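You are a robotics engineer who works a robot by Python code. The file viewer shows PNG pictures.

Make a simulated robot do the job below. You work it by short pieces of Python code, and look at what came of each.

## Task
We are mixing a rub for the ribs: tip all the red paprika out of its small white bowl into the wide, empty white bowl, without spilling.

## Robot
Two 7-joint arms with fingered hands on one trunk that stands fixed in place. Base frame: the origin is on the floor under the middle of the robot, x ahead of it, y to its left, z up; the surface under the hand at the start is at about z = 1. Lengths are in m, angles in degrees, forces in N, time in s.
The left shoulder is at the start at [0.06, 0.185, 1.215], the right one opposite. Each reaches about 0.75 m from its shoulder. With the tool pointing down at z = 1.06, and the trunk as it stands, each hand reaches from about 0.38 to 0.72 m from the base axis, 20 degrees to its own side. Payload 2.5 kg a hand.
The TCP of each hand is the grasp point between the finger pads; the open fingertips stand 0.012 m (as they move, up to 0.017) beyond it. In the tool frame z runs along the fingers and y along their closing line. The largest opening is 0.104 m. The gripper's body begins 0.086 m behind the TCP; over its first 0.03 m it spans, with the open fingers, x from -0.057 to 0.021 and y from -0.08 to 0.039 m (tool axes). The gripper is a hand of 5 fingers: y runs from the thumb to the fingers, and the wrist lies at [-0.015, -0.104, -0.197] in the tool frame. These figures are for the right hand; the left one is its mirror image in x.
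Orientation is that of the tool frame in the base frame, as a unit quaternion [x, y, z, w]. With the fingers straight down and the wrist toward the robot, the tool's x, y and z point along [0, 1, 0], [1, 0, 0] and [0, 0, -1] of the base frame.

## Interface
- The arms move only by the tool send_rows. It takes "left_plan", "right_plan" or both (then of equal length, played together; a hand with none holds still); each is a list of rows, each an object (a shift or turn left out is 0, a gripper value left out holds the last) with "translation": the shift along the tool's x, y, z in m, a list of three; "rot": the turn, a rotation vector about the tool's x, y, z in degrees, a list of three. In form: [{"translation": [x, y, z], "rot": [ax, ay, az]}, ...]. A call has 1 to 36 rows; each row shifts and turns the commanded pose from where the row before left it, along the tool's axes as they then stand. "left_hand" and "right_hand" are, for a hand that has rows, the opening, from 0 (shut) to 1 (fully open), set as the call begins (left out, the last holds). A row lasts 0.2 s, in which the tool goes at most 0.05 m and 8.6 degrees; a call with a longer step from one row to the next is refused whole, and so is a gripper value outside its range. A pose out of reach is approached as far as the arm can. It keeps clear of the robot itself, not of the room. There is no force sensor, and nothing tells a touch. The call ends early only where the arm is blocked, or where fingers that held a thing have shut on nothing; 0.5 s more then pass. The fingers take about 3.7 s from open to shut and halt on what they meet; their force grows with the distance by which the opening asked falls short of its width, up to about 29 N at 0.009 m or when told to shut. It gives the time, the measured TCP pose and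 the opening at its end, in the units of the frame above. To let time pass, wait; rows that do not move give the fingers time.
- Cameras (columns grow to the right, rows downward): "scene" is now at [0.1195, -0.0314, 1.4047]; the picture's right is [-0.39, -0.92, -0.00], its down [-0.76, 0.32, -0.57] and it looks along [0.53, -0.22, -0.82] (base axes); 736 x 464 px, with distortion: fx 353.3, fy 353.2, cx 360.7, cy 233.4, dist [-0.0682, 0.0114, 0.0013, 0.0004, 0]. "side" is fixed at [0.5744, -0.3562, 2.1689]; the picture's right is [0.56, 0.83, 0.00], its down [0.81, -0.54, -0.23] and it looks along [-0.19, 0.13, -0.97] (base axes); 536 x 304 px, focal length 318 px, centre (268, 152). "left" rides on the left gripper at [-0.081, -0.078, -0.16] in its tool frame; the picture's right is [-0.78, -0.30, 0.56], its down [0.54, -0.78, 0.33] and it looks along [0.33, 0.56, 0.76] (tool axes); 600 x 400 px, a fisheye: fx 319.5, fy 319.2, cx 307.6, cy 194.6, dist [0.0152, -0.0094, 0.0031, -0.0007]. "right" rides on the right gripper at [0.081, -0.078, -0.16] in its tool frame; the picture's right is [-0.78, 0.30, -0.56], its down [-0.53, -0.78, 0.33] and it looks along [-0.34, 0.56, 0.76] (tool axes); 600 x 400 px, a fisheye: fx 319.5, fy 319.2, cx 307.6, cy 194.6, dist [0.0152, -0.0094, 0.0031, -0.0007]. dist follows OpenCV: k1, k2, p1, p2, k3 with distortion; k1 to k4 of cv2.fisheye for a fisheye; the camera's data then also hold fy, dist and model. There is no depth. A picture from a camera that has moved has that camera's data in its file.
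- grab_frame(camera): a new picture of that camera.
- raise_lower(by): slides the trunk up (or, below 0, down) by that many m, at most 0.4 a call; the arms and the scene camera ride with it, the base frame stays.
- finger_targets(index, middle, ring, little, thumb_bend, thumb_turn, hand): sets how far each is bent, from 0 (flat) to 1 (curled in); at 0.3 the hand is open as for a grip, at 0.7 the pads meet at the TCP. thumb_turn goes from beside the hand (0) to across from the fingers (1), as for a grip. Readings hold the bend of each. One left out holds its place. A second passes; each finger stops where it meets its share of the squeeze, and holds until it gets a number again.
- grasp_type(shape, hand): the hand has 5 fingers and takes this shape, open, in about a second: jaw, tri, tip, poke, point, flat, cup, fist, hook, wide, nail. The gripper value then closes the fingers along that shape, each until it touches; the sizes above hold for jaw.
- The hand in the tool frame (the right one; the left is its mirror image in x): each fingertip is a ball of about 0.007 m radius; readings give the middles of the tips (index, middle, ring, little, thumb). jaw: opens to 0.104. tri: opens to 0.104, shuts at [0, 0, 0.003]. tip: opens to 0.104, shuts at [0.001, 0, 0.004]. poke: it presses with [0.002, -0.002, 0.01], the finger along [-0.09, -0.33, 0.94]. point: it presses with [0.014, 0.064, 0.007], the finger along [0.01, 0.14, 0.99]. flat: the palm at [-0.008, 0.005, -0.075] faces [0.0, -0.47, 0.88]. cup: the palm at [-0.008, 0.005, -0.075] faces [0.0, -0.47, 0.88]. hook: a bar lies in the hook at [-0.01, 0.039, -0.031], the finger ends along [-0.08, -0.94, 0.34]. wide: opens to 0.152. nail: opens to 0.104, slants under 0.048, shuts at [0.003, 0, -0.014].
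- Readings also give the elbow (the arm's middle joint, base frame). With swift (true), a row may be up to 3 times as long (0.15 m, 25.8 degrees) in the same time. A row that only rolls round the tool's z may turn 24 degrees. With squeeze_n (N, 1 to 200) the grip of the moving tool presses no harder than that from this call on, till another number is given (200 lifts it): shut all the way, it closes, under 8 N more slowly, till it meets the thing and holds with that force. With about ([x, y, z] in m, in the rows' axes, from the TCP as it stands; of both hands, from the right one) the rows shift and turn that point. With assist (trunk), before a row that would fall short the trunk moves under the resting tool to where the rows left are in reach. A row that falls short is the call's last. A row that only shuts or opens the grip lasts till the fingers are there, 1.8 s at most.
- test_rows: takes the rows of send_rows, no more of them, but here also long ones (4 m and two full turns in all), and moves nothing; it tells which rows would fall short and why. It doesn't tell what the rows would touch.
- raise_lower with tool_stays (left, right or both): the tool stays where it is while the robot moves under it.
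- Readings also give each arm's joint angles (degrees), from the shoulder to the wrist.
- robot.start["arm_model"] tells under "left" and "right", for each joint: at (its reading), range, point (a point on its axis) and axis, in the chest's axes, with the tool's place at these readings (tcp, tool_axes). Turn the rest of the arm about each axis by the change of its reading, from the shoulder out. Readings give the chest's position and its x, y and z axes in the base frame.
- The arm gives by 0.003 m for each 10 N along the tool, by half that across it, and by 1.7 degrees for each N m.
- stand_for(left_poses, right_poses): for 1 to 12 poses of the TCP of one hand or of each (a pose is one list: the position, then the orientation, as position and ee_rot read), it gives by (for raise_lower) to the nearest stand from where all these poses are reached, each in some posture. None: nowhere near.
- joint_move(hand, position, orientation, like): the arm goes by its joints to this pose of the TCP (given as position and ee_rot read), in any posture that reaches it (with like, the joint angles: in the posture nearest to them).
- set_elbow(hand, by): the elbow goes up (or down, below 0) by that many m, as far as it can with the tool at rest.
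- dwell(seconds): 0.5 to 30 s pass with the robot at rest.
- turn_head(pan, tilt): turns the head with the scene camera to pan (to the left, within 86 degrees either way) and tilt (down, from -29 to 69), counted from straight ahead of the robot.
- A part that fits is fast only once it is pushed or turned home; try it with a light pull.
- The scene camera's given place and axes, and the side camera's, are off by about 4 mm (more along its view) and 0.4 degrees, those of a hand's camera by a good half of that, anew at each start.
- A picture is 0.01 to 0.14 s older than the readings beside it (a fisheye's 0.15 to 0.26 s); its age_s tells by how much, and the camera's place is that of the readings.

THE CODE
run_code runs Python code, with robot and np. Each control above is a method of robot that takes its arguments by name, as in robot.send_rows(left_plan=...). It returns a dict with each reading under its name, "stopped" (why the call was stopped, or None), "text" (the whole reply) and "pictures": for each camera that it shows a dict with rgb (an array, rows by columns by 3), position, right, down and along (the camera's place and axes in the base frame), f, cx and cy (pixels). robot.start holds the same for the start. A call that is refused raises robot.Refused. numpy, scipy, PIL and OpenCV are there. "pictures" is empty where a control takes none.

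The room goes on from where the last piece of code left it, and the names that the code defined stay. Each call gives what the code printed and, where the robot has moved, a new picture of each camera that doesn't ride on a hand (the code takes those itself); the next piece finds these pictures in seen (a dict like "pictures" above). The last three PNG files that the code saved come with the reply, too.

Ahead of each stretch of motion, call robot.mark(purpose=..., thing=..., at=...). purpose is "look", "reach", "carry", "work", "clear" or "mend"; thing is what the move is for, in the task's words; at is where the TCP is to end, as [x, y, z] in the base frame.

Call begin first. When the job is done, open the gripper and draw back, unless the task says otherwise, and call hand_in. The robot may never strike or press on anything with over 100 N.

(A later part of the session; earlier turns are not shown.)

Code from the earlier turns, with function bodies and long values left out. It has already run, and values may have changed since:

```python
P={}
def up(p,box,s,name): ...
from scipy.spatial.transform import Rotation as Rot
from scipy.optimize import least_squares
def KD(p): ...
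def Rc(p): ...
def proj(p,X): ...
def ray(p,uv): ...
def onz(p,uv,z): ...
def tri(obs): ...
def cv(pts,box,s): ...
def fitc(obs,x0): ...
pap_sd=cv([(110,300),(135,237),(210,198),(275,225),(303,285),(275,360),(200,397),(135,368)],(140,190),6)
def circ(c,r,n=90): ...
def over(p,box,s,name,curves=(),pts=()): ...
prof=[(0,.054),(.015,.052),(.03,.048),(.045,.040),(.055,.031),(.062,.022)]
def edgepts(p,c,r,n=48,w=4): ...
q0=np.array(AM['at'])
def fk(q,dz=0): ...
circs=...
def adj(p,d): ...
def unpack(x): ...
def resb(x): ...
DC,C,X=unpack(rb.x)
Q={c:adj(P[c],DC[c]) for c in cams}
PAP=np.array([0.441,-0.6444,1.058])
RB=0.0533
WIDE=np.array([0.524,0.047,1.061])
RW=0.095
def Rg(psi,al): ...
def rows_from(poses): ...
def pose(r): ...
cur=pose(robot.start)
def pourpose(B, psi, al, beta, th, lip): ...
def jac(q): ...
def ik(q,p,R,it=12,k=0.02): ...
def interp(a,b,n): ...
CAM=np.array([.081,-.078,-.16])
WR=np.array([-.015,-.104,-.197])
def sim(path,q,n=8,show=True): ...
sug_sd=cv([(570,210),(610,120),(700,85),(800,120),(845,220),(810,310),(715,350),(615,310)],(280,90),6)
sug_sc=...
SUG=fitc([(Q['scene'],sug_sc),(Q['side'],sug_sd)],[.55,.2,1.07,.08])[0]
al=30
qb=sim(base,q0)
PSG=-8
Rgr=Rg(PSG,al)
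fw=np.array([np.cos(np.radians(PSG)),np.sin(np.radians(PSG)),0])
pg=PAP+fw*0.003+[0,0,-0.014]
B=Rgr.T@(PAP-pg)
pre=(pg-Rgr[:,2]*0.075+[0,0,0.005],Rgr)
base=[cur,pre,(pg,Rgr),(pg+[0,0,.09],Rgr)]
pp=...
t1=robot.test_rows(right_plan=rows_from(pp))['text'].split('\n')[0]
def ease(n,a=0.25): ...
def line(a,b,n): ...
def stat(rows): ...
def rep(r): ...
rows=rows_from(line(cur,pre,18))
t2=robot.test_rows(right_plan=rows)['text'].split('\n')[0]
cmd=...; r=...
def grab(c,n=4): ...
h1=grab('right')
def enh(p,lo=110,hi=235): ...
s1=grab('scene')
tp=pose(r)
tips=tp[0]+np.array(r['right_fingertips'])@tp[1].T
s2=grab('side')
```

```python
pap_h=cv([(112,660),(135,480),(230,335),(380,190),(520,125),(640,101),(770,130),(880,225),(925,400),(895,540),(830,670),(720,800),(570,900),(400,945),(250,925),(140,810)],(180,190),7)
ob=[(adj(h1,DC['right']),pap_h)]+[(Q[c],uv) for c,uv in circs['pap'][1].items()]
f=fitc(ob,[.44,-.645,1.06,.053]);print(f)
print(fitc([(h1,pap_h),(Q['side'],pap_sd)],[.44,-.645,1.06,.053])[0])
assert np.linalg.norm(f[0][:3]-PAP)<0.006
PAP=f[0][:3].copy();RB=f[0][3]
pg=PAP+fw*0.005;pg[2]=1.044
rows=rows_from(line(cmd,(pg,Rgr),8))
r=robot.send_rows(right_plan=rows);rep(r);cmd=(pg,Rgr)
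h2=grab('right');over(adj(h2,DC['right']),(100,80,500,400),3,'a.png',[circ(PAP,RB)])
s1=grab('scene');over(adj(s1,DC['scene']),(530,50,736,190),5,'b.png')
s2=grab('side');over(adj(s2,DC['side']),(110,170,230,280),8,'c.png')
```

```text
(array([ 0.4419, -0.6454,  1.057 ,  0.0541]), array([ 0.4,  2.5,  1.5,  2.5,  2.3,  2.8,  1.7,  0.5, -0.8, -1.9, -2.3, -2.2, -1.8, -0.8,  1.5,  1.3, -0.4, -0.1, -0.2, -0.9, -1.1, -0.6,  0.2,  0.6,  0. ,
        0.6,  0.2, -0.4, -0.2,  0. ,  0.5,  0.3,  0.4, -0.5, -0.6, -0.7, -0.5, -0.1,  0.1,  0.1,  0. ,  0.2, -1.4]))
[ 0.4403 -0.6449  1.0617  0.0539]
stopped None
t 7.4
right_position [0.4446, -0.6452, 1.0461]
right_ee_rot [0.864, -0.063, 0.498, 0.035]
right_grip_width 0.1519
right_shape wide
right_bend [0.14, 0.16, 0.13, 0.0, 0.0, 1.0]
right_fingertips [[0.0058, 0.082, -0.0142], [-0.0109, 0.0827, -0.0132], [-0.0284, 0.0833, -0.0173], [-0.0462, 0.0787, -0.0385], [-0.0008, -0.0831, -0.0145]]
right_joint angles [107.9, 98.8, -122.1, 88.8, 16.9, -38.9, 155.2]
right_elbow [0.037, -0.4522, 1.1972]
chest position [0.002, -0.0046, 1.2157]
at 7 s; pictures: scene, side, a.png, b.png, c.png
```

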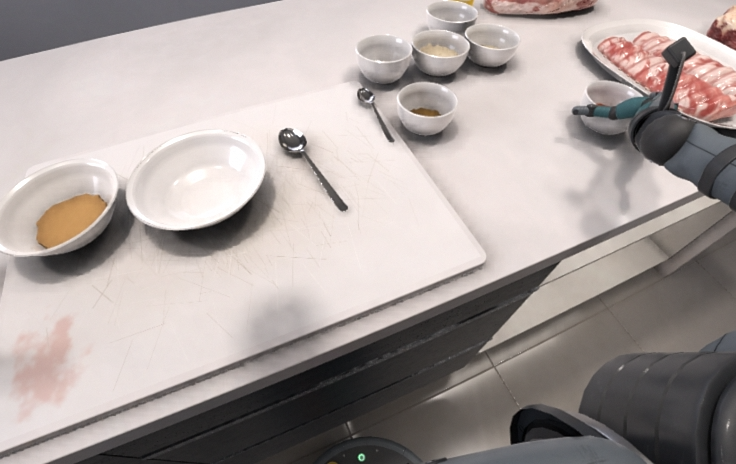

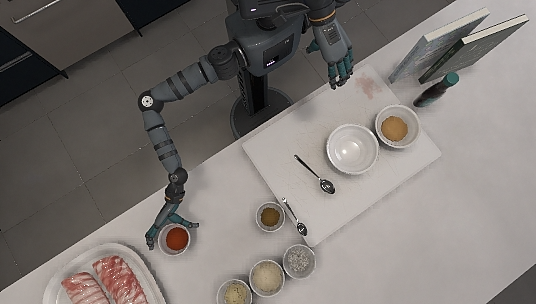

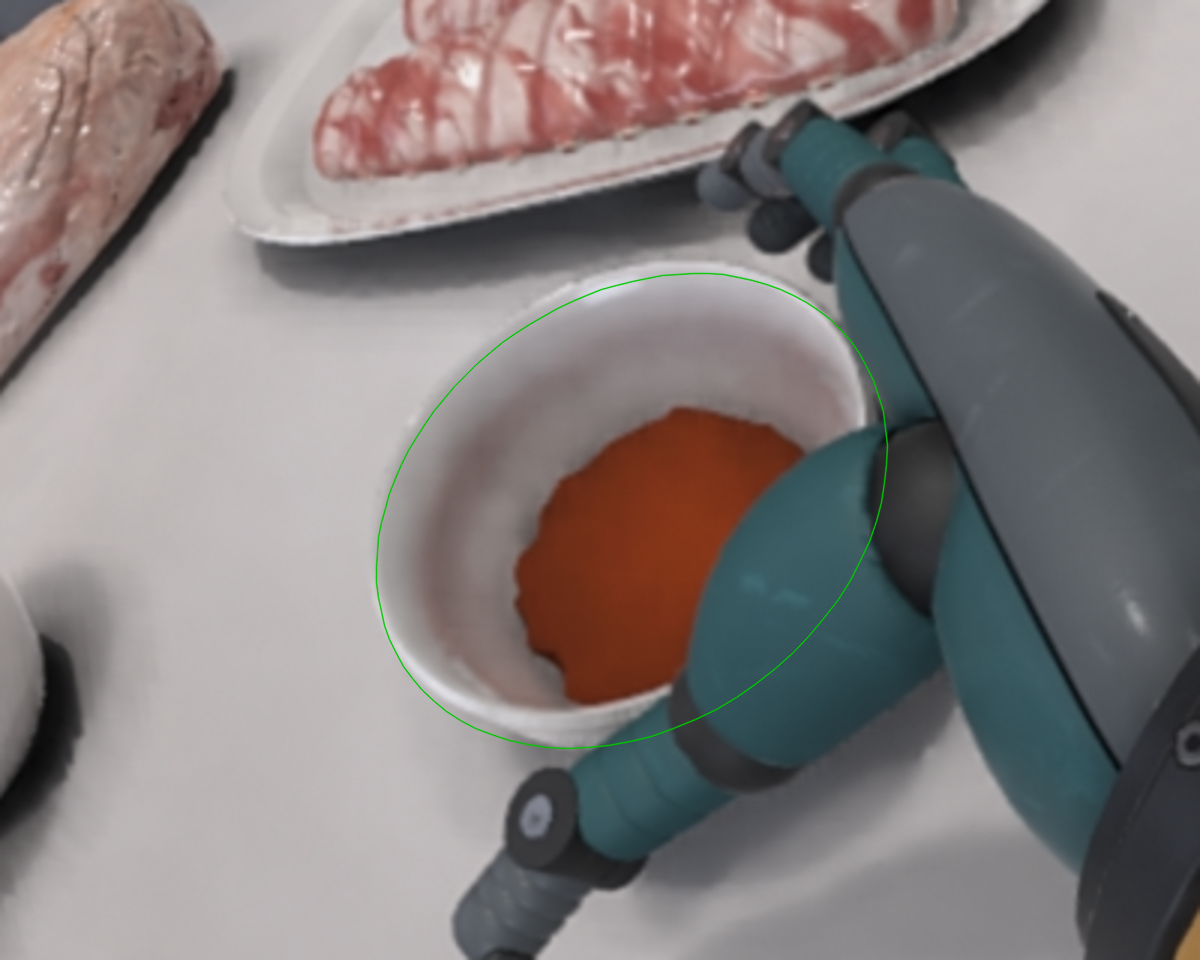

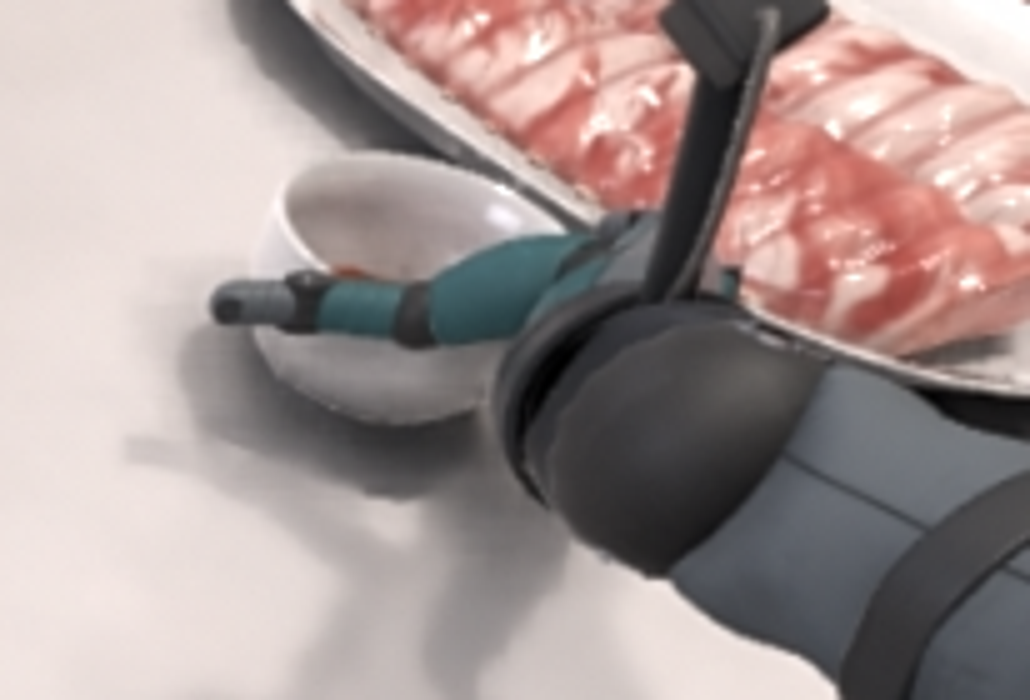

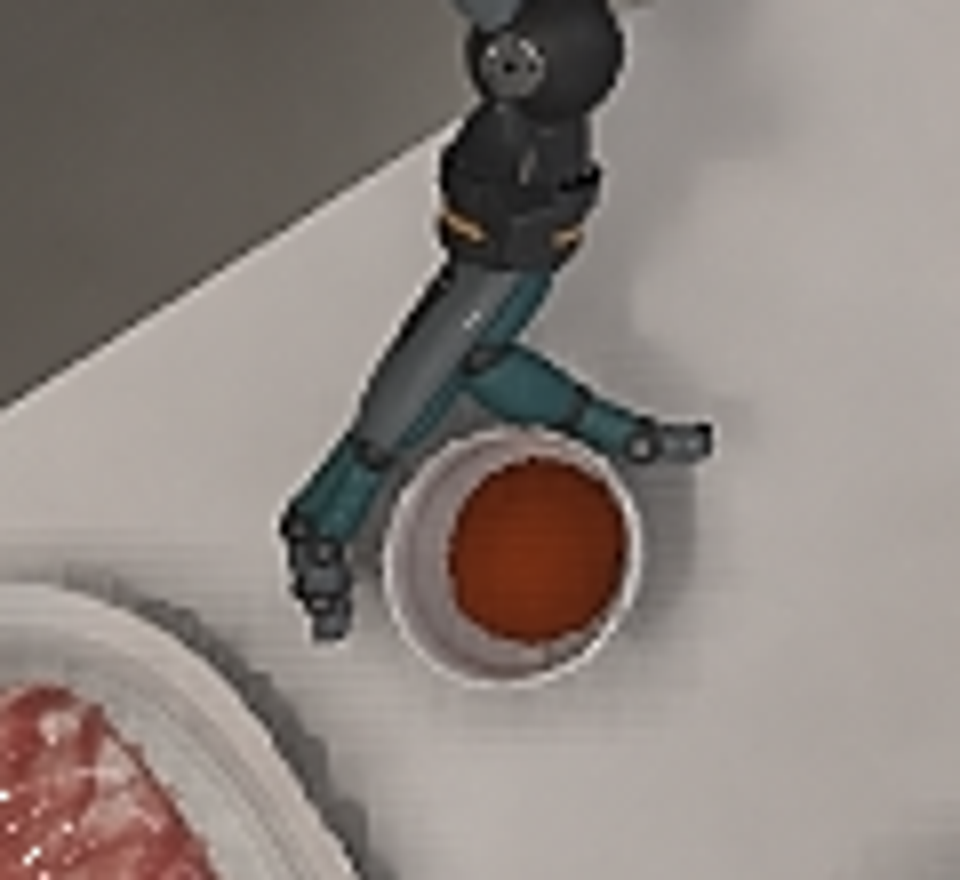

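```python
def toolpt(p,uv,ps,x=0):
    o=ps[1].T@(p['position']-ps[0]);d=ray(p,uv)@ps[1];t=(x-o[0])/d[:,0];return o+d*t[:,None]
tp=pose(r)
H2=adj(h2,DC['right']);S2=adj(s2,DC['side'])
print('side: thumb tip, IP, MCP, base',toolpt(S2,cv([(700,440),(645,443),(585,415),(480,360)],(110,170),8),tp))
print('side: index tip,DIP,PIP,MCP',toolpt(S2,cv([(330,625),(328,595),(300,525),(372,455)],(110,170),8),tp,0.008))
print('hand wide: tip, IP, MCP',toolpt(H2,cv([(495,915),(572,828),(735,728)],(100,80),3),tp))
print('hand jaw: tip, IP, MCP',toolpt(Q['right'],cv([(533,686),(575,660),(655,618)],(0,0),2),cur))
pap_h2=cv([(375,570),(390,455),(450,375),(550,295),(690,260),(790,288),(850,345),(872,410),(640,712),(550,728),(460,707),(400,655)],(100,80),3)
for hh1,hh2 in [(h1,h2),(adj(h1,DC['right']),H2)]:
    print(fitc([(hh1,pap_h),(hh2,pap_h2),(Q['side'],pap_sd)],[.44,-.645,1.06,.053]))
up(P['right'],(230,120,440,380),4,'a.png')
```

```text
side: thumb tip, IP, MCP, base [[ 0.     -0.0891 -0.0166]
 [ 0.     -0.0685 -0.0264]
 [ 0.     -0.0526 -0.05  ]
 [ 0.     -0.0267 -0.0927]]
side: index tip,DIP,PIP,MCP [[ 0.008   0.0782 -0.0172]
 [ 0.008   0.0724 -0.03  ]
 [ 0.008   0.067  -0.0639]
 [ 0.008   0.0278 -0.0783]]
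hand wide: tip, IP, MCP [[ 0.     -0.0833 -0.008 ]
 [ 0.     -0.0655 -0.0223]
 [ 0.     -0.0482 -0.0551]]
hand jaw: tip, IP, MCP [[ 0.     -0.0597  0.0095]
 [ 0.     -0.0509 -0.0086]
 [ 0.     -0.0399 -0.0383]]
(array([ 0.4402, -0.6456,  1.0621,  0.0535]), array([-1.7,  0.3, -0.7,  0.4,  0.5,  1.3,  1. ,  1.4,  1.7,  1.1,  0.8,  0.8,  0.6,  0.6,  1.5, -0.2, -2.4,  1.5,  0.3,  1.7,  1.3, -0.7, -1.6, -2.4, -5.7,
       -4.4, -3.5, -2.4, -0.8, -0.6,  0.3,  0.7,  1.2,  0.4, -0.1, -0.9]))
(array([ 0.4408, -0.6446,  1.0615,  0.0534]), array([-1.7,  0.1, -1.1, -0. ,  0. ,  0.8,  0.6,  1. ,  1.3,  0.8,  0.7,  0.9,  0.9,  1.1,  2.1,  0.2, -1.7,  1.9,  0.6,  1.8,  1.3, -1. , -2.2, -3.3, -5.9,
       -4.2, -2.8, -1.6, -0.4, -0.3,  0.3,  0.5,  0.8,  0.2, -0. , -0.5]))
at 7 s; pictures: a.png
```

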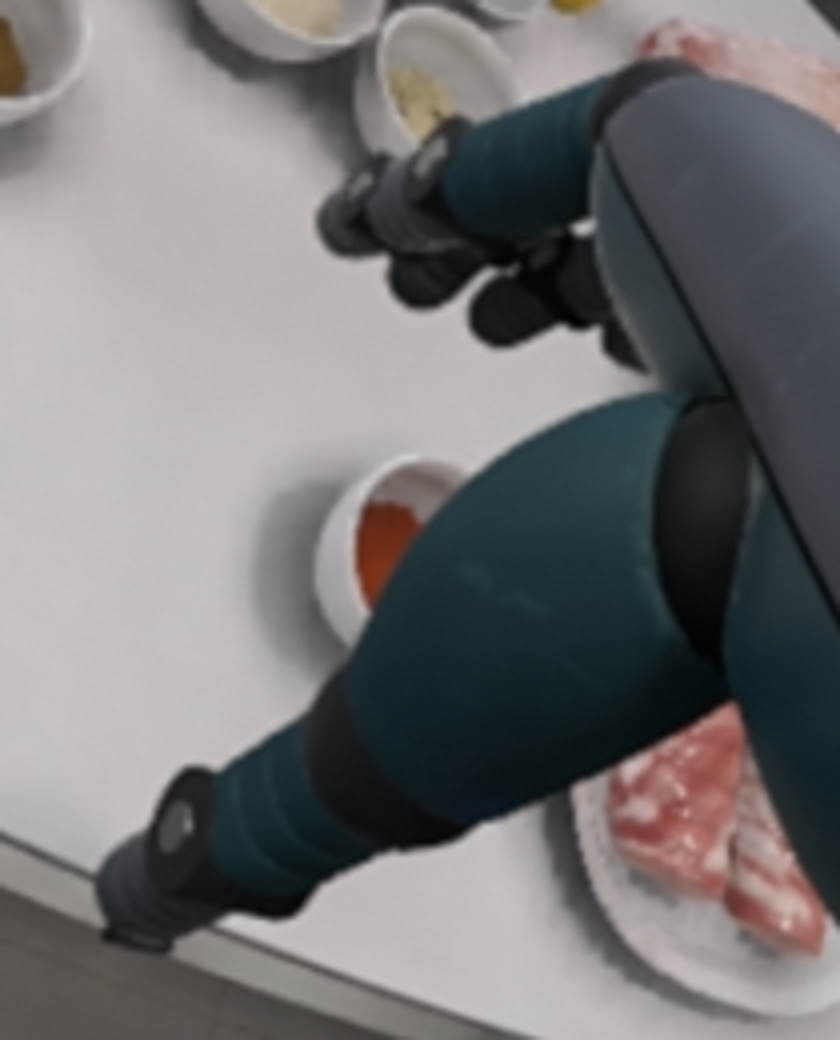

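```python
PAP=np.array([0.4406,-0.645,1.062]);RB=0.0533
from scipy.interpolate import PchipInterpolator
pr=PchipInterpolator([0,.015,.03,.045,.055,.062],[.0533,.0515,.048,.040,.031,.022])
hs=np.linspace(0.0015,.062,200);PR=np.c_[pr(hs),-hs]
a_=np.linspace(0,np.pi,12);PR=np.r_[np.c_[.0517+.0015*np.cos(a_),-.0015+.0015*np.sin(a_)],PR]
def bdist(X):
    d=X-PAP;rr=np.hypot(d[:,0],d[:,1]);q=np.c_[rr,d[:,2]]
    D=np.linalg.norm(q[:,None]-PR[None],axis=2);i=D.argmin(1)
    e=np.c_[d[:,:2]/rr[:,None],np.zeros(len(X))]
    Cp=PAP+e*PR[i,0][:,None]+np.c_[np.zeros((len(X),2)),PR[i,1]]
    return D.min(1),Cp
THW=np.array([[0,-.083,-.0145,.007],[0,-.067,-.025,.008],[0,-.050,-.052,.009],[0,-.036,-.076,.0155],[0,-.025,-.095,.013]])
THJ=np.array([[0,-.059,.0012,.007],[0,-.052,-.017,.008],[0,-.041,-.047,.009],[0,-.032,-.074,.0155],[0,-.025,-.095,.013]])
def chain(A,n=8): return np.concatenate([np.linspace(a,b,n,endpoint=False) for a,b in zip(A[:-1],A[1:])])
FW=np.array(r['right_fingertips'])[:4];FJ=np.array(robot.start['right_fingertips'])[:4];FS=np.array([[0.006,0.007,0.004],[-0.011,0.007,0.004],[-0.027,0.008,0],[-0.042,0.01,-0.012]])
def contacts(p,R):
    out=[]
    for s in np.arange(-.5,2,.02):
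        S=chain(THW+(THJ-THW)*s);X=p+S[:,:3]@R.T;D,Cp=bdist(X);g=D-S[:,3];i=g.argmin()
        if g[i]<0: out.append(('thumb%.1f'%(i/8),s,Cp[i]-PAP,(Cp[i]-X[i])/D[i],g[20:].min()));break
    for k in range(4):
        for s in np.arange(0,2,.02):
            t=FW[k]+(FJ[k]-FW[k])*s if s<1 else FJ[k]+(FS[k]-FJ[k])*(s-1)
            X=(p+R@t)[None];D,Cp=bdist(X)
            if D[0]<.007: out.append(('f%d'%k,s,Cp[0]-PAP,(Cp[0]-X[0])/D[0],X[0,2]-.007-1.0));break
    pal=np.array([[x,y,-.075+.47/.88*(y-.005)] for x in np.linspace(-.05,.015,8) for y in np.linspace(-.03,.035,10)])
    return out,bdist(p+pal@R.T)[0].min()
side=Rgr[:,1]
def cand(al,rho,du,dy,z,psi=PSG):
    R=Rot.from_rotvec(-fw*np.radians(rho)).as_matrix()@Rg(psi,al);p=PAP+fw*du+side*dy;p[2]=z;return p,R
F=np.array([fw,side,[0,0,1]])
for c in [(30,0,.004,0,1.046),(30,6,.008,-.004,1.040),(25,6,.010,-.005,1.041),(25,9,.008,-.005,1.039),(20,6,.010,-.005,1.043),(25,4,.012,-.006,1.043)]:
    o,pg_=contacts(*cand(*c));print(c,'palm gap %.4f'%pg_)
    for n,s,cp,nn,g in o:
        other=np.mean([x[2] for x in o[1:4]],axis=0) if n[0]=='t' else o[0][2]
        l=other-cp;l/=np.linalg.norm(l)
        print('   ',n,'s %.2f'%s,np.round(F@cp,3),np.round(F@nn,2),'ang %.0f'%np.degrees(np.arccos(l@nn)),'gap %.4f'%g)
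```

```text
(30, 0, 0.004, 0, 1.046) palm gap 0.0113
    thumb1.5 s 0.34 [-0.024 -0.047 -0.001] [ 0.42  0.83 -0.38] ang 15 gap 0.0077
    f0 s 1.02 [ 0.009  0.051 -0.012] [-0.17 -0.98  0.13] ang 9 gap 0.0421
    f1 s 1.08 [ 0.001  0.049 -0.026] [-0.03 -0.96  0.27] ang 13 gap 0.0276
    f2 s 1.18 [-0.009  0.044 -0.037] [ 0.17 -0.85  0.49] ang 20 gap 0.0145
    f3 s 1.44 [-0.028  0.032 -0.042] [ 0.56 -0.65  0.51] ang 33 gap 0.0100
(30, 6, 0.008, -0.004, 1.04) palm gap 0.0043
    thumb2.1 s 0.52 [-0.032 -0.043 -0.002] [ 0.59  0.8  -0.11] ang 17 gap 0.0013
    f0 s 0.80 [ 0.009  0.051 -0.01 ] [-0.18 -0.98  0.12] ang 13 gap 0.0444
    f1 s 1.02 [ 0.005  0.049 -0.026] [-0.1  -0.95  0.28] ang 16 gap 0.0277
    f2 s 1.14 [-0.005  0.044 -0.038] [ 0.1  -0.87  0.48] ang 22 gap 0.0140
    f3 s 1.38 [-0.024  0.033 -0.043] [ 0.5  -0.69  0.52] ang 36 gap 0.0084
(25, 6, 0.01, -0.005, 1.041) palm gap 0.0034
    thumb2.2 s 0.56 [-0.034 -0.041 -0.002] [0.63 0.77 0.05] ang 22 gap 0.0006
    f0 s 0.76 [ 0.01   0.051 -0.008] [-0.19 -0.97  0.11] ang 14 gap 0.0461
    f1 s 0.98 [ 0.007  0.049 -0.025] [-0.14 -0.96  0.23] ang 16 gap 0.0289
    f2 s 1.12 [-0.001  0.045 -0.038] [ 0.03 -0.87  0.49] ang 22 gap 0.0140
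    f3 s 1.32 [-0.02   0.035 -0.044] [ 0.42 -0.72  0.55] ang 34 gap 0.0069
(25, 9, 0.008, -0.005, 1.039) palm gap 0.0043
    thumb1.8 s 0.78 [-0.025 -0.046 -0.012] [0.47 0.87 0.16] ang 19 gap 0.0012
    f0 s 0.70 [ 0.008  0.052 -0.006] [-0.15 -0.99  0.09] ang 13 gap 0.0480
    f1 s 0.96 [ 0.005  0.05  -0.023] [-0.1  -0.96  0.25] ang 14 gap 0.0303
    f2 s 1.14 [-0.003  0.045 -0.037] [ 0.06 -0.87  0.49] ang 21 gap 0.0148
    f3 s 1.38 [-0.022  0.034 -0.045] [ 0.46 -0.71  0.54] ang 33 gap 0.0067
(20, 6, 0.01, -0.005, 1.043) palm gap 0.0025
    thumb1.8 s 0.66 [-0.025 -0.046 -0.009] [0.47 0.87 0.12] ang 18 gap 0.0008
    f0 s 0.74 [ 0.01   0.052 -0.006] [-0.18 -0.97  0.13] ang 13 gap 0.0484
    f1 s 0.96 [ 0.008  0.049 -0.022] [-0.15 -0.96  0.23] ang 11 gap 0.0309
    f2 s 1.12 [ 0.001  0.045 -0.037] [-0.01 -0.89  0.45] ang 17 gap 0.0151
    f3 s 1.32 [-0.018  0.035 -0.045] [ 0.37 -0.73  0.57] ang 29 gap 0.0061
(25, 4, 0.012, -0.006, 1.043) palm gap 0.0013
    thumb2.1 s 0.50 [-0.03  -0.044 -0.001] [ 0.57  0.81 -0.13] ang 14 gap 0.0009
    f0 s 0.74 [ 0.012  0.051 -0.008] [-0.22 -0.97  0.11] ang 11 gap 0.0460
    f1 s 0.92 [ 0.008  0.049 -0.024] [-0.16 -0.96  0.25] ang 13 gap 0.0293
    f2 s 1.08 [ 0.     0.045 -0.037] [-0.01 -0.87  0.5 ] ang 19 gap 0.0142
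    f3 s 1.26 [-0.019  0.036 -0.044] [ 0.39 -0.73  0.56] ang 31 gap 0.0076
at 7 s; pictures: none, as the robot has not moved
```

```python
c=(24,4.5,.008,-.008,1.042)
o,pg_=contacts(*cand(*c));print(c,'palm gap %.4f'%pg_)
for n,s,cp,nn,g in o: print('   ',n,'s %.2f'%s,np.round(F@cp,3),np.round(F@nn,2),'gap %.4f'%g)
G=cand(*c)
robot.mark(purpose='reach',thing='small white bowl of red paprika',at=G[0].tolist())
st=pose(r)
r=robot.send_rows(right_plan=rows_from(line(st,G,3)));print(G[0],r['right_position'],r['stopped'])
Z={'translation':[0,0,0],'rot':[0,0,0]}
r=robot.send_rows(right_plan=[Z]*3,right_hand=0.58,squeeze_n=16);rep(r)
h3=grab('right');over(adj(h3,DC['right']),(100,80,500,400),3,'a.png',[circ(PAP,RB)])
s1=grab('scene');over(adj(s1,DC['scene']),(530,50,736,190),5,'b.png',[circ(PAP,RB)])
s2=grab('side');over(adj(s2,DC['side']),(110,170,230,280),8,'c.png',[circ(PAP,RB)])
```

```text
(24, 4.5, 0.008, -0.008, 1.042) palm gap 0.0038
    thumb1.8 s 0.88 [-0.025 -0.047 -0.006] [0.47 0.88 0.1 ] gap 0.0019
    f0 s 0.60 [ 0.006  0.052 -0.007] [-0.12 -0.99  0.12] gap 0.0469
    f1 s 0.80 [ 0.003  0.05  -0.023] [-0.06 -0.97  0.25] gap 0.0298
    f2 s 1.06 [-0.003  0.044 -0.038] [ 0.06 -0.88  0.48] gap 0.0135
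    f3 s 1.28 [-0.022  0.033 -0.045] [ 0.46 -0.7   0.55] gap 0.0063
[ 0.4496 -0.6382  1.042 ] [0.4509, -0.6365, 1.0424] None
stopped None
t 10.4
right_position [0.4493, -0.6378, 1.0413]
right_ee_rot [0.837, -0.037, 0.541, 0.071]
right_grip_width 0.1114
right_shape wide
right_bend [0.3, 0.34, 0.33, 0.34, 0.38, 0.97]
right_fingertips [[0.0055, 0.0618, -0.0006], [-0.0112, 0.0538, 0.0041], [-0.0274, 0.0553, 0.0005], [-0.0437, 0.0544, -0.0178], [-0.0005, -0.0552, 0.0008]]
right_joint angles [124.5, 100.1, -142.1, 90.0, -2.5, -40.2, 170.6]
right_elbow [0.041, -0.4528, 1.1827]
chest position [0.0025, -0.0034, 1.2163]
at 10 s; pictures: scene, side, a.png, b.png, c.png
```

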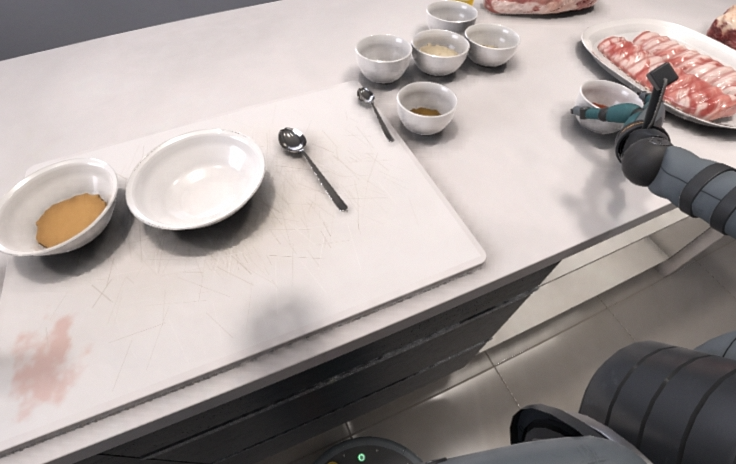

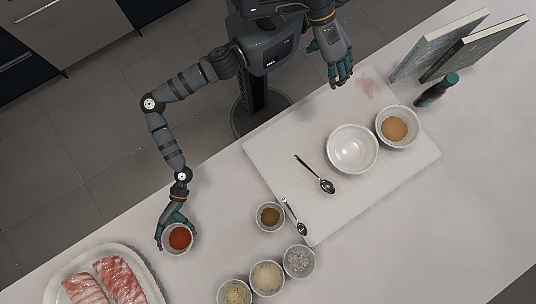

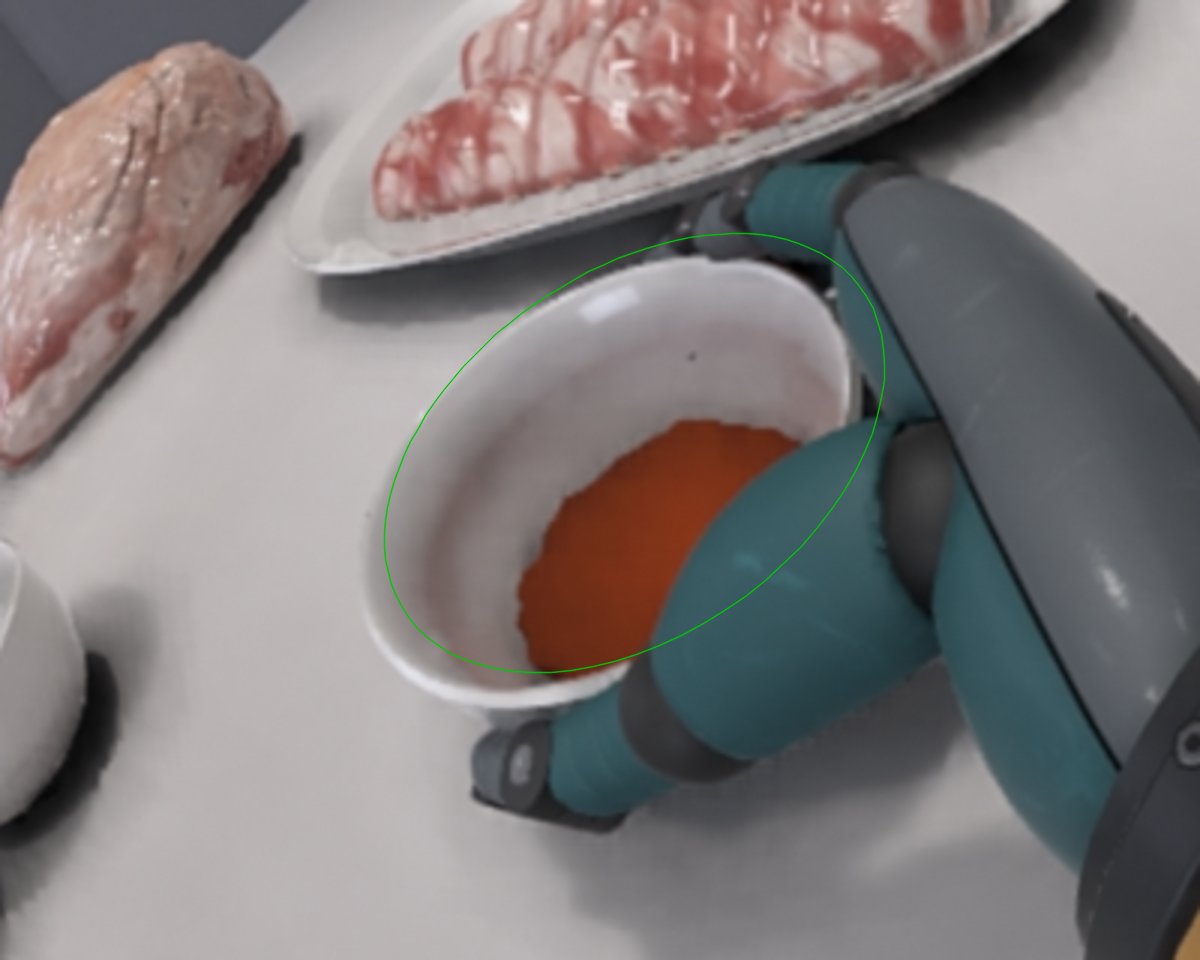

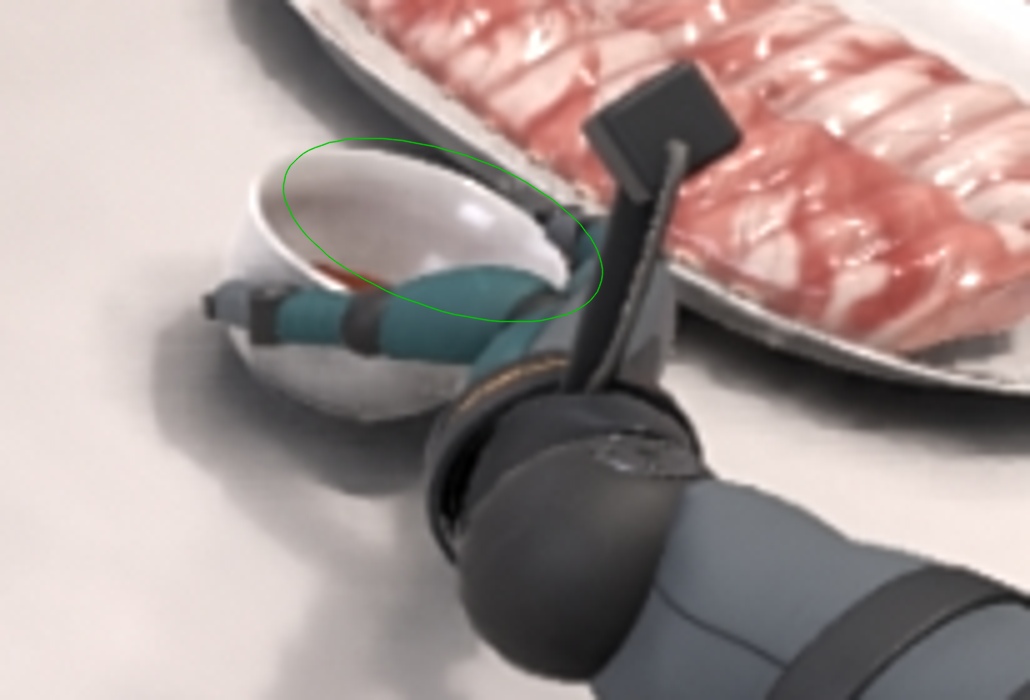

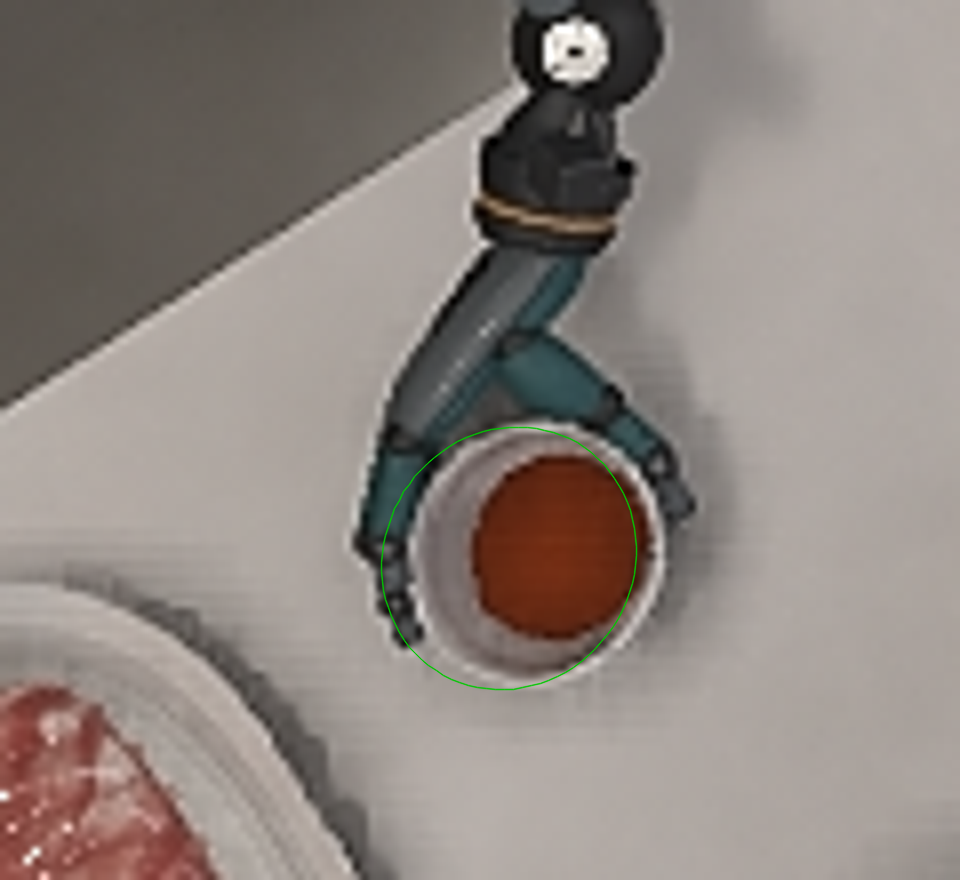

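```python
GP=pose(r);r_grip=r
print(robot.grab_frame(camera='side')['text'][:900])
L1=(GP[0]+[0,0.012,0.07],GP[1])
robot.mark(purpose='carry',thing='small white bowl of red paprika',at=[0.52,-0.02,1.125])
r=robot.send_rows(right_plan=rows_from(line(GP,L1,8)));rep(r)
h4=grab('right');over(adj(h4,DC['right']),(100,80,500,400),3,'a.png')
s1=grab('scene');over(adj(s1,DC['scene']),(550,10,736,150),6,'b.png')
s2=grab('side');over(adj(s2,DC['side']),(110,170,230,280),8,'c.png')
```

```text
taken
stopped None
t 12.4
right_position [0.4497, -0.6235, 1.1116]
right_ee_rot [0.836, -0.033, 0.543, 0.073]
right_grip_width 0.111
right_shape wide
right_bend [0.3, 0.34, 0.33, 0.34, 0.38, 0.98]
right_fingertips [[0.0049, 0.0619, -0.0013], [-0.0121, 0.0533, 0.0039], [-0.0274, 0.0553, 0.0005], [-0.0437, 0.0544, -0.0178], [-0.0007, -0.0555, 0.0014]]
right_joint angles [122.3, 104.1, -124.1, 98.3, 12.2, -46.6, 148.2]
right_elbow [0.0278, -0.4507, 1.1784]
chest position [0.0029, -0.0035, 1.2163]
at 12 s; pictures: scene, side, a.png, b.png, c.png
```

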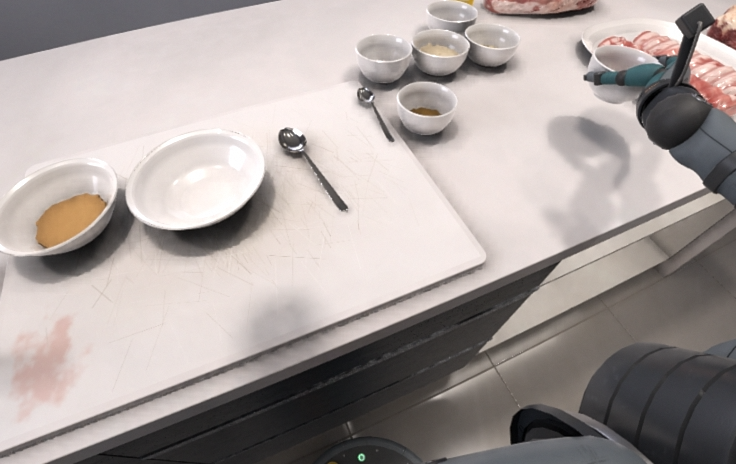

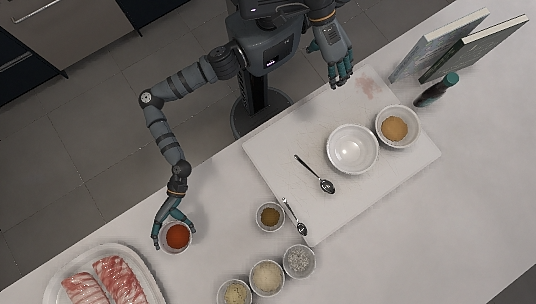

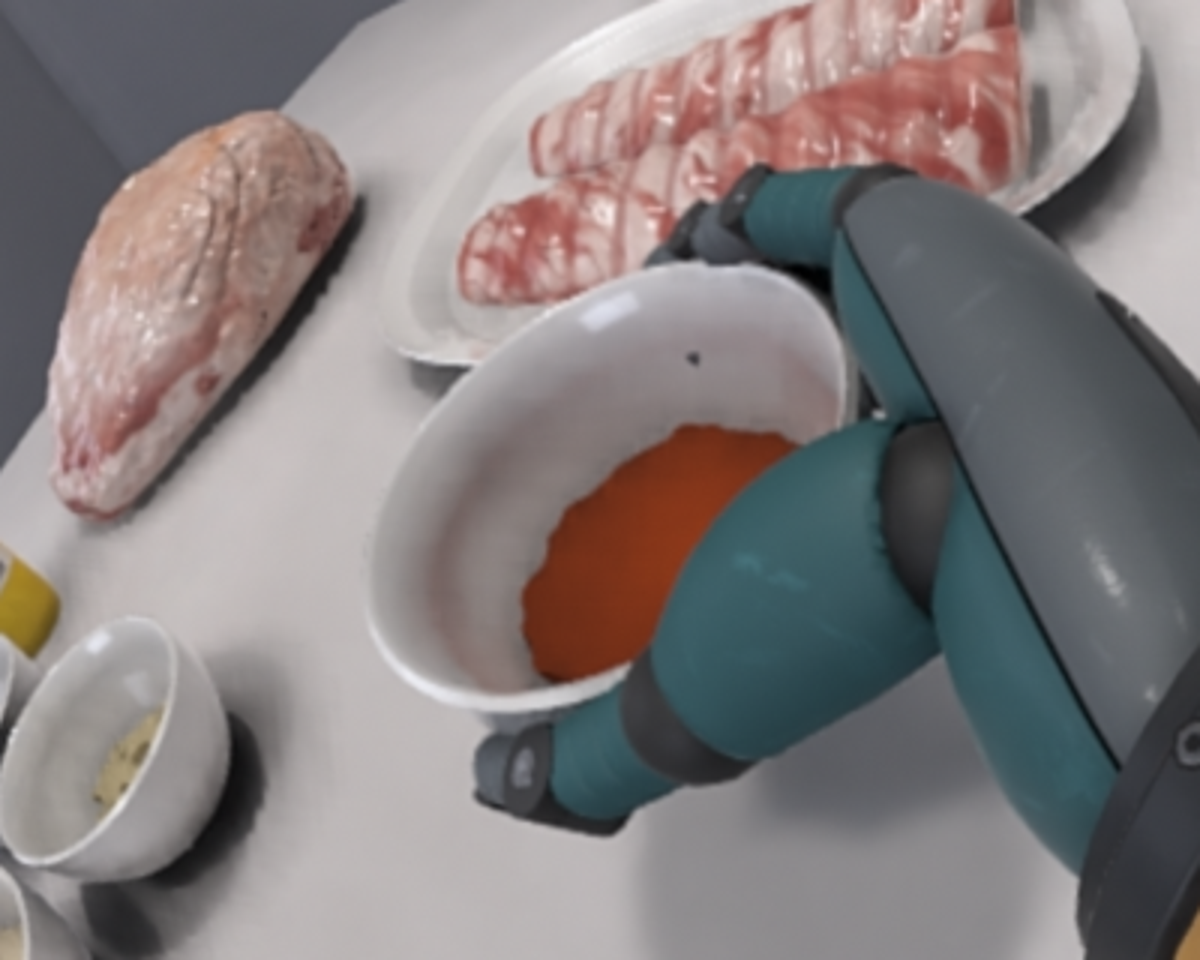

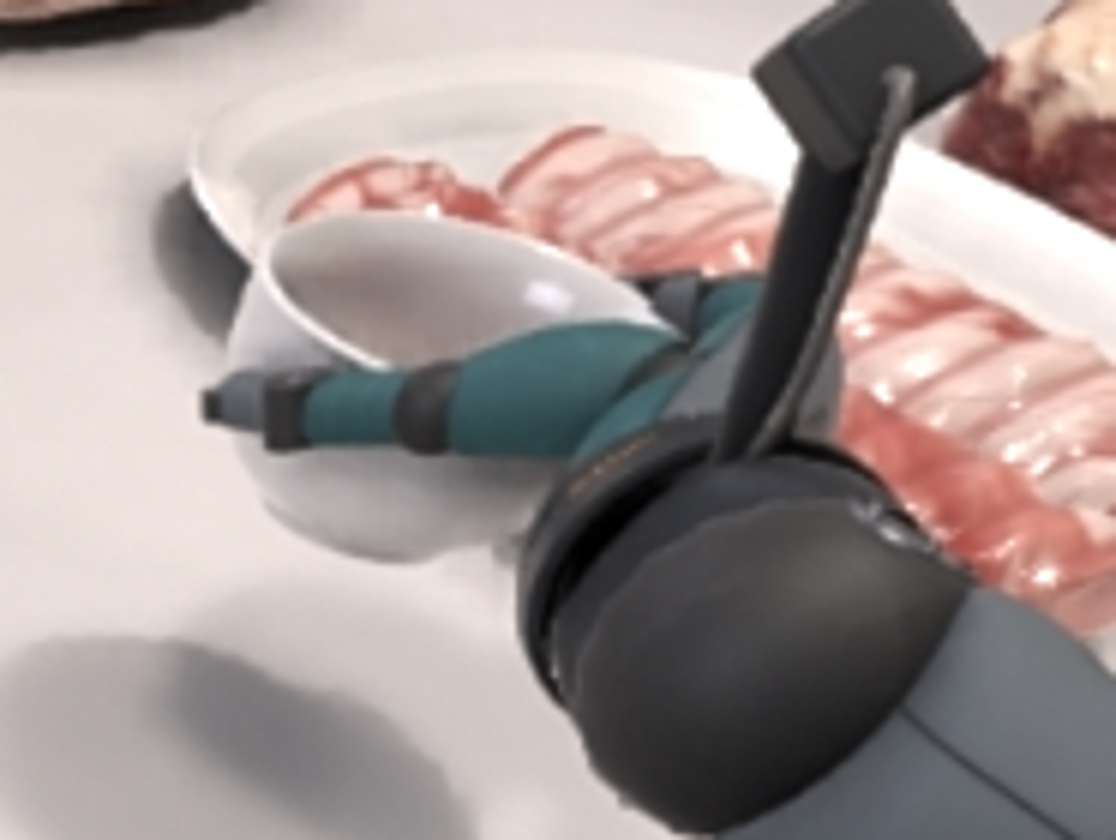

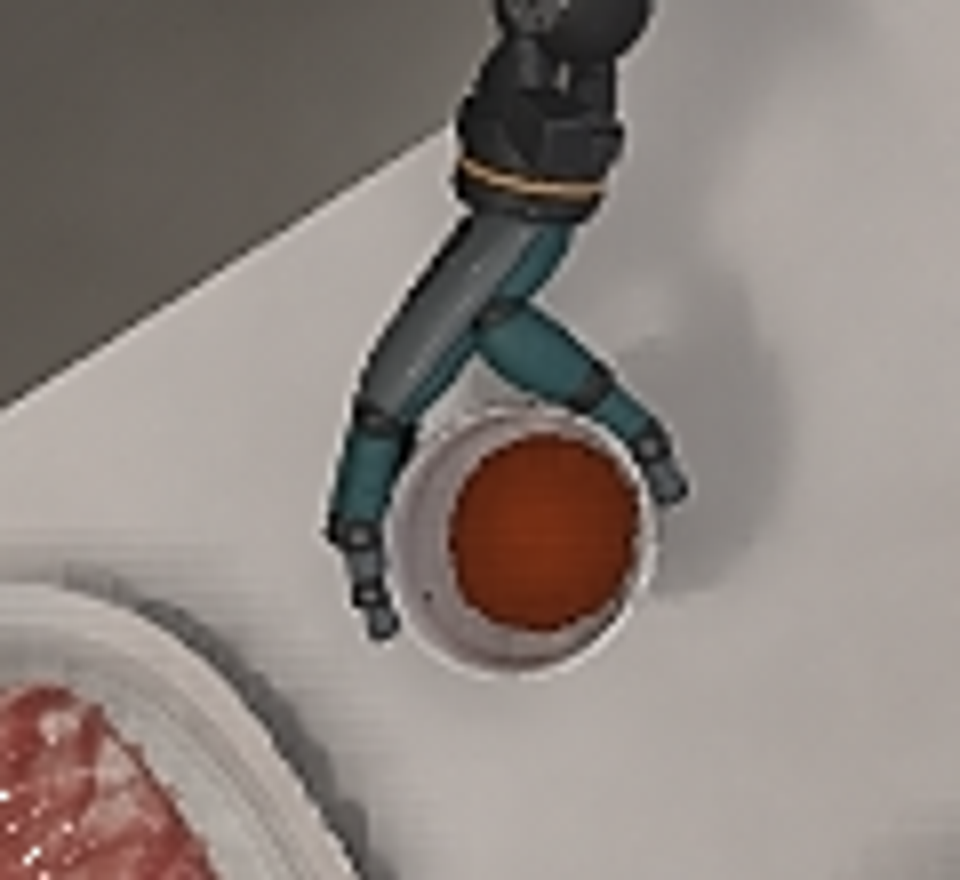

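```python
tp=pose(r)
def fit5(obs,c0,n0=np.array([0,0,1.])):
    e1=np.cross(n0,[1,0.1,0]);e1/=np.linalg.norm(e1);e2=np.cross(n0,e1)
    def nn(x): n=n0+e1*x[3]+e2*x[4];return n/np.linalg.norm(n)
    def res(x):
        n=nn(x);out=[]
        for p,uv in obs:
            d=ray(p,uv);t=((x[:3]-p['position'])@n)/(d@n);Y=p['position']+d*t[:,None]
            out+=list(np.linalg.norm(Y-x[:3],axis=1)-RB)
        return np.array(out)
    s=least_squares(res,np.r_[c0,0,0]);return s.x[:3],nn(s.x),np.std(s.fun)
o_h=cv([(367,570),(385,485),(440,400),(530,325),(620,278),(700,263),(780,272),(835,320),(853,390),(600,685),(510,710),(430,695),(383,645)],(100,80),3)
o_sd=cv([(390,545),(425,460),(480,418),(540,407),(620,445),(657,530),(625,625),(570,668),(510,680),(425,640)],(110,170),8)
o_sc=cv([(264,262),(290,225),(370,211),(470,220),(560,250),(640,295),(380,367),(300,320)],(550,10),6)
cc,nn,sd=fit5([(adj(h4,DC['right']),o_h),(adj(s2,DC['side']),o_sd),(adj(s1,DC['scene']),o_sc)],tp[0]+[0,0,.02])
print(cc,nn,sd,cc-tp[0])
print(fit5([(adj(h4,DC['right']),o_h)],tp[0]+[0,0,.02]))
B=tp[1].T@(cc-tp[0]);UB=GP[1].T@np.array([0,0,1.]);print('B',B,'UB',UB,tp[1].T@nn)
Rz=lambda a:Rot.from_euler('z',a,degrees=True).as_matrix()
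BETA=27
def pourpose2(psi,th,lip):
    R0=Rz(psi-PSG)@GP[1];a=np.radians(psi+BETA);d=np.array([np.cos(a),np.sin(a),0]);s=np.cross([0,0,1],d)
    L=B+R0.T@d*RB;R=Rot.from_rotvec(s*np.radians(th)).as_matrix()@R0
    return lip-R@L,R
# spheres of the hand and bowl (tool frame)
E1=GP[1].T@np.array([1.,0,0]);E2=np.cross(UB,E1)
BW=np.array([np.r_[B-UB*h+pr(h)*(E1*np.cos(a)+E2*np.sin(a)),0] for h in np.linspace(0,.062,9) for a in np.linspace(0,2*np.pi,36,endpoint=False)])
FT=np.array(r['right_fingertips'])
HS=np.r_[chain(THJ)+[0,0,0,.003],np.c_[FT,np.full(5,.011)],np.c_[FT[:4]+[0,.005,-.04],np.full(4,.012)],np.c_[FT[:4]+[0,-.025,-.07],np.full(4,.016)]]
CS=np.array([np.r_[CAM+[.005,-.008,-.011],.028],np.r_[WR,.048],[-.015,-.07,-.153,.045]])
def envd(S,ps):
    X=ps[0]+S[:,:3]@ps[1].T;out=[X[:,2]-1.009]
    for c,rr in [(WIDE,RW),(SUG[:3],SUG[3]),(C['cum'][:3]+[0,0,.005],.051)]:
        rad=np.hypot(*(X[:,:2]-c[:2]).T)
        for dr,dz in [(0,0),(-.008,0),(-.015,-.012),(-.025,-.028)]: out.append(np.hypot(rad-rr-dr,X[:,2]-c[2]-dz))
    return (np.min(out,axis=0)-S[:,3]).min()
WIDE=np.array([0.524,0.047,1.063])
TH=[0,20,40,60,75,90,110,125,135,145]
hz=PchipInterpolator(TH,[.085,.064,.044,.027,.019,.014,.014,.020,.026,.036])
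bk=PchipInterpolator(TH,[.022,.022,.022,.022,.022,.020,.016,.012,.010,.008])
def PP(th):
    psi=70+32*th/135;a=np.radians(psi+BETA);d=np.array([np.cos(a),np.sin(a),0])
    return pourpose2(psi,th,WIDE-d*bk(th)+[0,0,hz(th)])
for th in TH: ps=PP(th);print(th,np.round(ps[0],3),'bowl %.3f hand %.3f cam %.3f'%(envd(BW,ps),envd(HS,ps),envd(CS,ps)))
carry=line(tp,PP(0),24)
ss=np.r_[0,ease(24)]
carry=[(p+np.array([0,0,0.022])*np.sin(np.pi*s),R) for (p,R),s in zip(carry,ss)]
print('carry',[round(min(envd(BW,ps),envd(HS,ps)),3) for ps in carry],stat(rows_from(carry)))
pp=carry[::4]+[PP(t) for t in TH[1:]]
print(robot.test_rows(right_plan=rows_from(pp))['text'])
sim(pp,np.array(r['right_joint angles']))
```

```text
[ 0.4468 -0.6238  1.1267] [0.0091 0.0076 0.9999] 0.0032224447679398954 [-0.0029 -0.0003  0.0151]
(array([ 0.4468, -0.6246,  1.1304]), array([ 0.0225, -0.0029,  0.9997]), np.float64(0.0005623608251885759))
B [ 0.0126  0.002  -0.0086] UB [ 0.9112  0.0788 -0.4044] [ 0.9164  0.0775 -0.3927]
0 [ 0.533 -0.025  1.133] bowl 0.023 hand 0.043 cam 0.119
20 [ 0.54  -0.026  1.13 ] bowl 0.020 hand 0.044 cam 0.130
40 [ 0.544 -0.02   1.128] bowl 0.017 hand 0.035 cam 0.134
60 [ 0.546 -0.009  1.126] bowl 0.020 hand 0.029 cam 0.132
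75 [0.545 0.002 1.127] bowl 0.027 hand 0.030 cam 0.128
90 [0.541 0.016 1.127] bowl 0.035 hand 0.033 cam 0.120
110 [0.531 0.036 1.13 ] bowl 0.052 hand 0.041 cam 0.103
125 [0.522 0.051 1.133] bowl 0.058 hand 0.050 cam 0.068
135 [0.515 0.059 1.135] bowl 0.060 hand 0.056 cam 0.044
145 [0.508 0.066 1.14 ] bowl 0.064 hand 0.062 cam 0.025
carry [np.float64(0.055), np.float64(0.056), np.float64(0.058), np.float64(0.061), np.float64(0.064), np.float64(0.068), np.float64(0.072), np.float64(0.076), np.float64(0.07), np.float64(0.053), np.float64(0.041), np.float64(0.036), np.float64(0.037), np.float64(0.038), np.float64(0.042), np.float64(0.046), np.float64(0.049), np.float64(0.063), np.float64(0.074), np.float64(0.051), np.float64(0.032), np.float64(0.026), np.float64(0.024), np.float64(0.023), np.float64(0.023)] (np.float64(0.030975337096005435), np.float64(3.953434381702412))
every row is in reach
right fingertips at the last pose, as now bent (base frame): [[0.533, 0.122, 1.151], [0.535, 0.109, 1.165], [0.532, 0.108, 1.18], [0.516, 0.11, 1.198], [0.489, 0.015, 1.133]]
[ 108.  105. -112.  108.   13.  -46.  150.] err 0.000 elb [ 0.01 -0.45  1.19] wr [ 0.27 -0.45  1.18] cam [ 0.344 -0.475  1.252]
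[ 101.  104. -104.  123.   16.  -46.  148.] err 0.000 elb [ 0.01 -0.45  1.2 ] wr [ 0.26 -0.39  1.19] cam [ 0.341 -0.39   1.267]
[ 93.  96. -96. 131.  17. -47. 149.] err 0.000 elb [ 0.05 -0.46  1.21] wr [ 0.27 -0.32  1.2 ] cam [ 0.348 -0.306  1.276]
[ 81.  80. -84. 132.  18. -47. 147.] err 0.000 elb [ 0.12 -0.45  1.21] wr [ 0.3  -0.26  1.2 ] cam [ 0.366 -0.224  1.276]
[ 69.  60. -70. 125.  22. -46. 135.] err 0.000 elb [ 0.2  -0.41  1.17] wr [ 0.34 -0.19  1.2 ] cam [ 0.394 -0.143  1.27 ]
[ 61.  47. -61. 118.  27. -46. 121.] err 0.000 elb [ 0.24 -0.37  1.13] wr [ 0.36 -0.16  1.19] cam [ 0.411 -0.101  1.265]
[ 68.  44. -61. 114.  37. -55.  96.] err 0.000 elb [ 0.26 -0.36  1.15] wr [ 0.38 -0.15  1.23] cam [ 0.414 -0.064  1.275]
[ 75.  38. -64. 111.  38. -64.  79.] err 0.000 elb [ 0.28 -0.34  1.17] wr [ 0.38 -0.12  1.25] cam [ 0.408 -0.02   1.268]
[ 81.  32. -70. 109.  34. -72.  66.] err 0.000 elb [ 0.3  -0.31  1.18] wr [ 0.38 -0.08  1.26] cam [0.394 0.022 1.245]
[ 84.  27. -75. 109.  30. -77.  58.] err 0.000 elb [ 0.31 -0.29  1.2 ] wr [ 0.37 -0.05  1.26] cam [0.38  0.049 1.22 ]
[ 86.  21. -80. 109.  23. -81.  51.] err 0.000 elb [ 0.32 -0.27  1.2 ] wr [ 0.35 -0.02  1.25] cam [0.363 0.071 1.188]
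[ 88.  15. -87. 110.  14. -86.  41.] err 0.000 elb [ 0.33 -0.24  1.21] wr [0.32 0.02 1.22] cam [0.343 0.087 1.141]
[ 86.  11. -90. 111.   4. -89.  31.] err 0.000 elb [ 0.33 -0.22  1.2 ] wr [0.3  0.04 1.2 ] cam [0.331 0.088 1.107]
[ 82.   9. -91. 112.  -5. -90.  21.] err 0.000 elb [ 0.33 -0.21  1.18] wr [0.29 0.04 1.18] cam [0.328 0.083 1.085]
[ 76.   9. -90. 112. -15. -89.  10.] err 0.000 elb [ 0.32 -0.21  1.15] wr [0.28 0.05 1.16] cam [0.327 0.074 1.067]
at 12 s; pictures: scene, side
```

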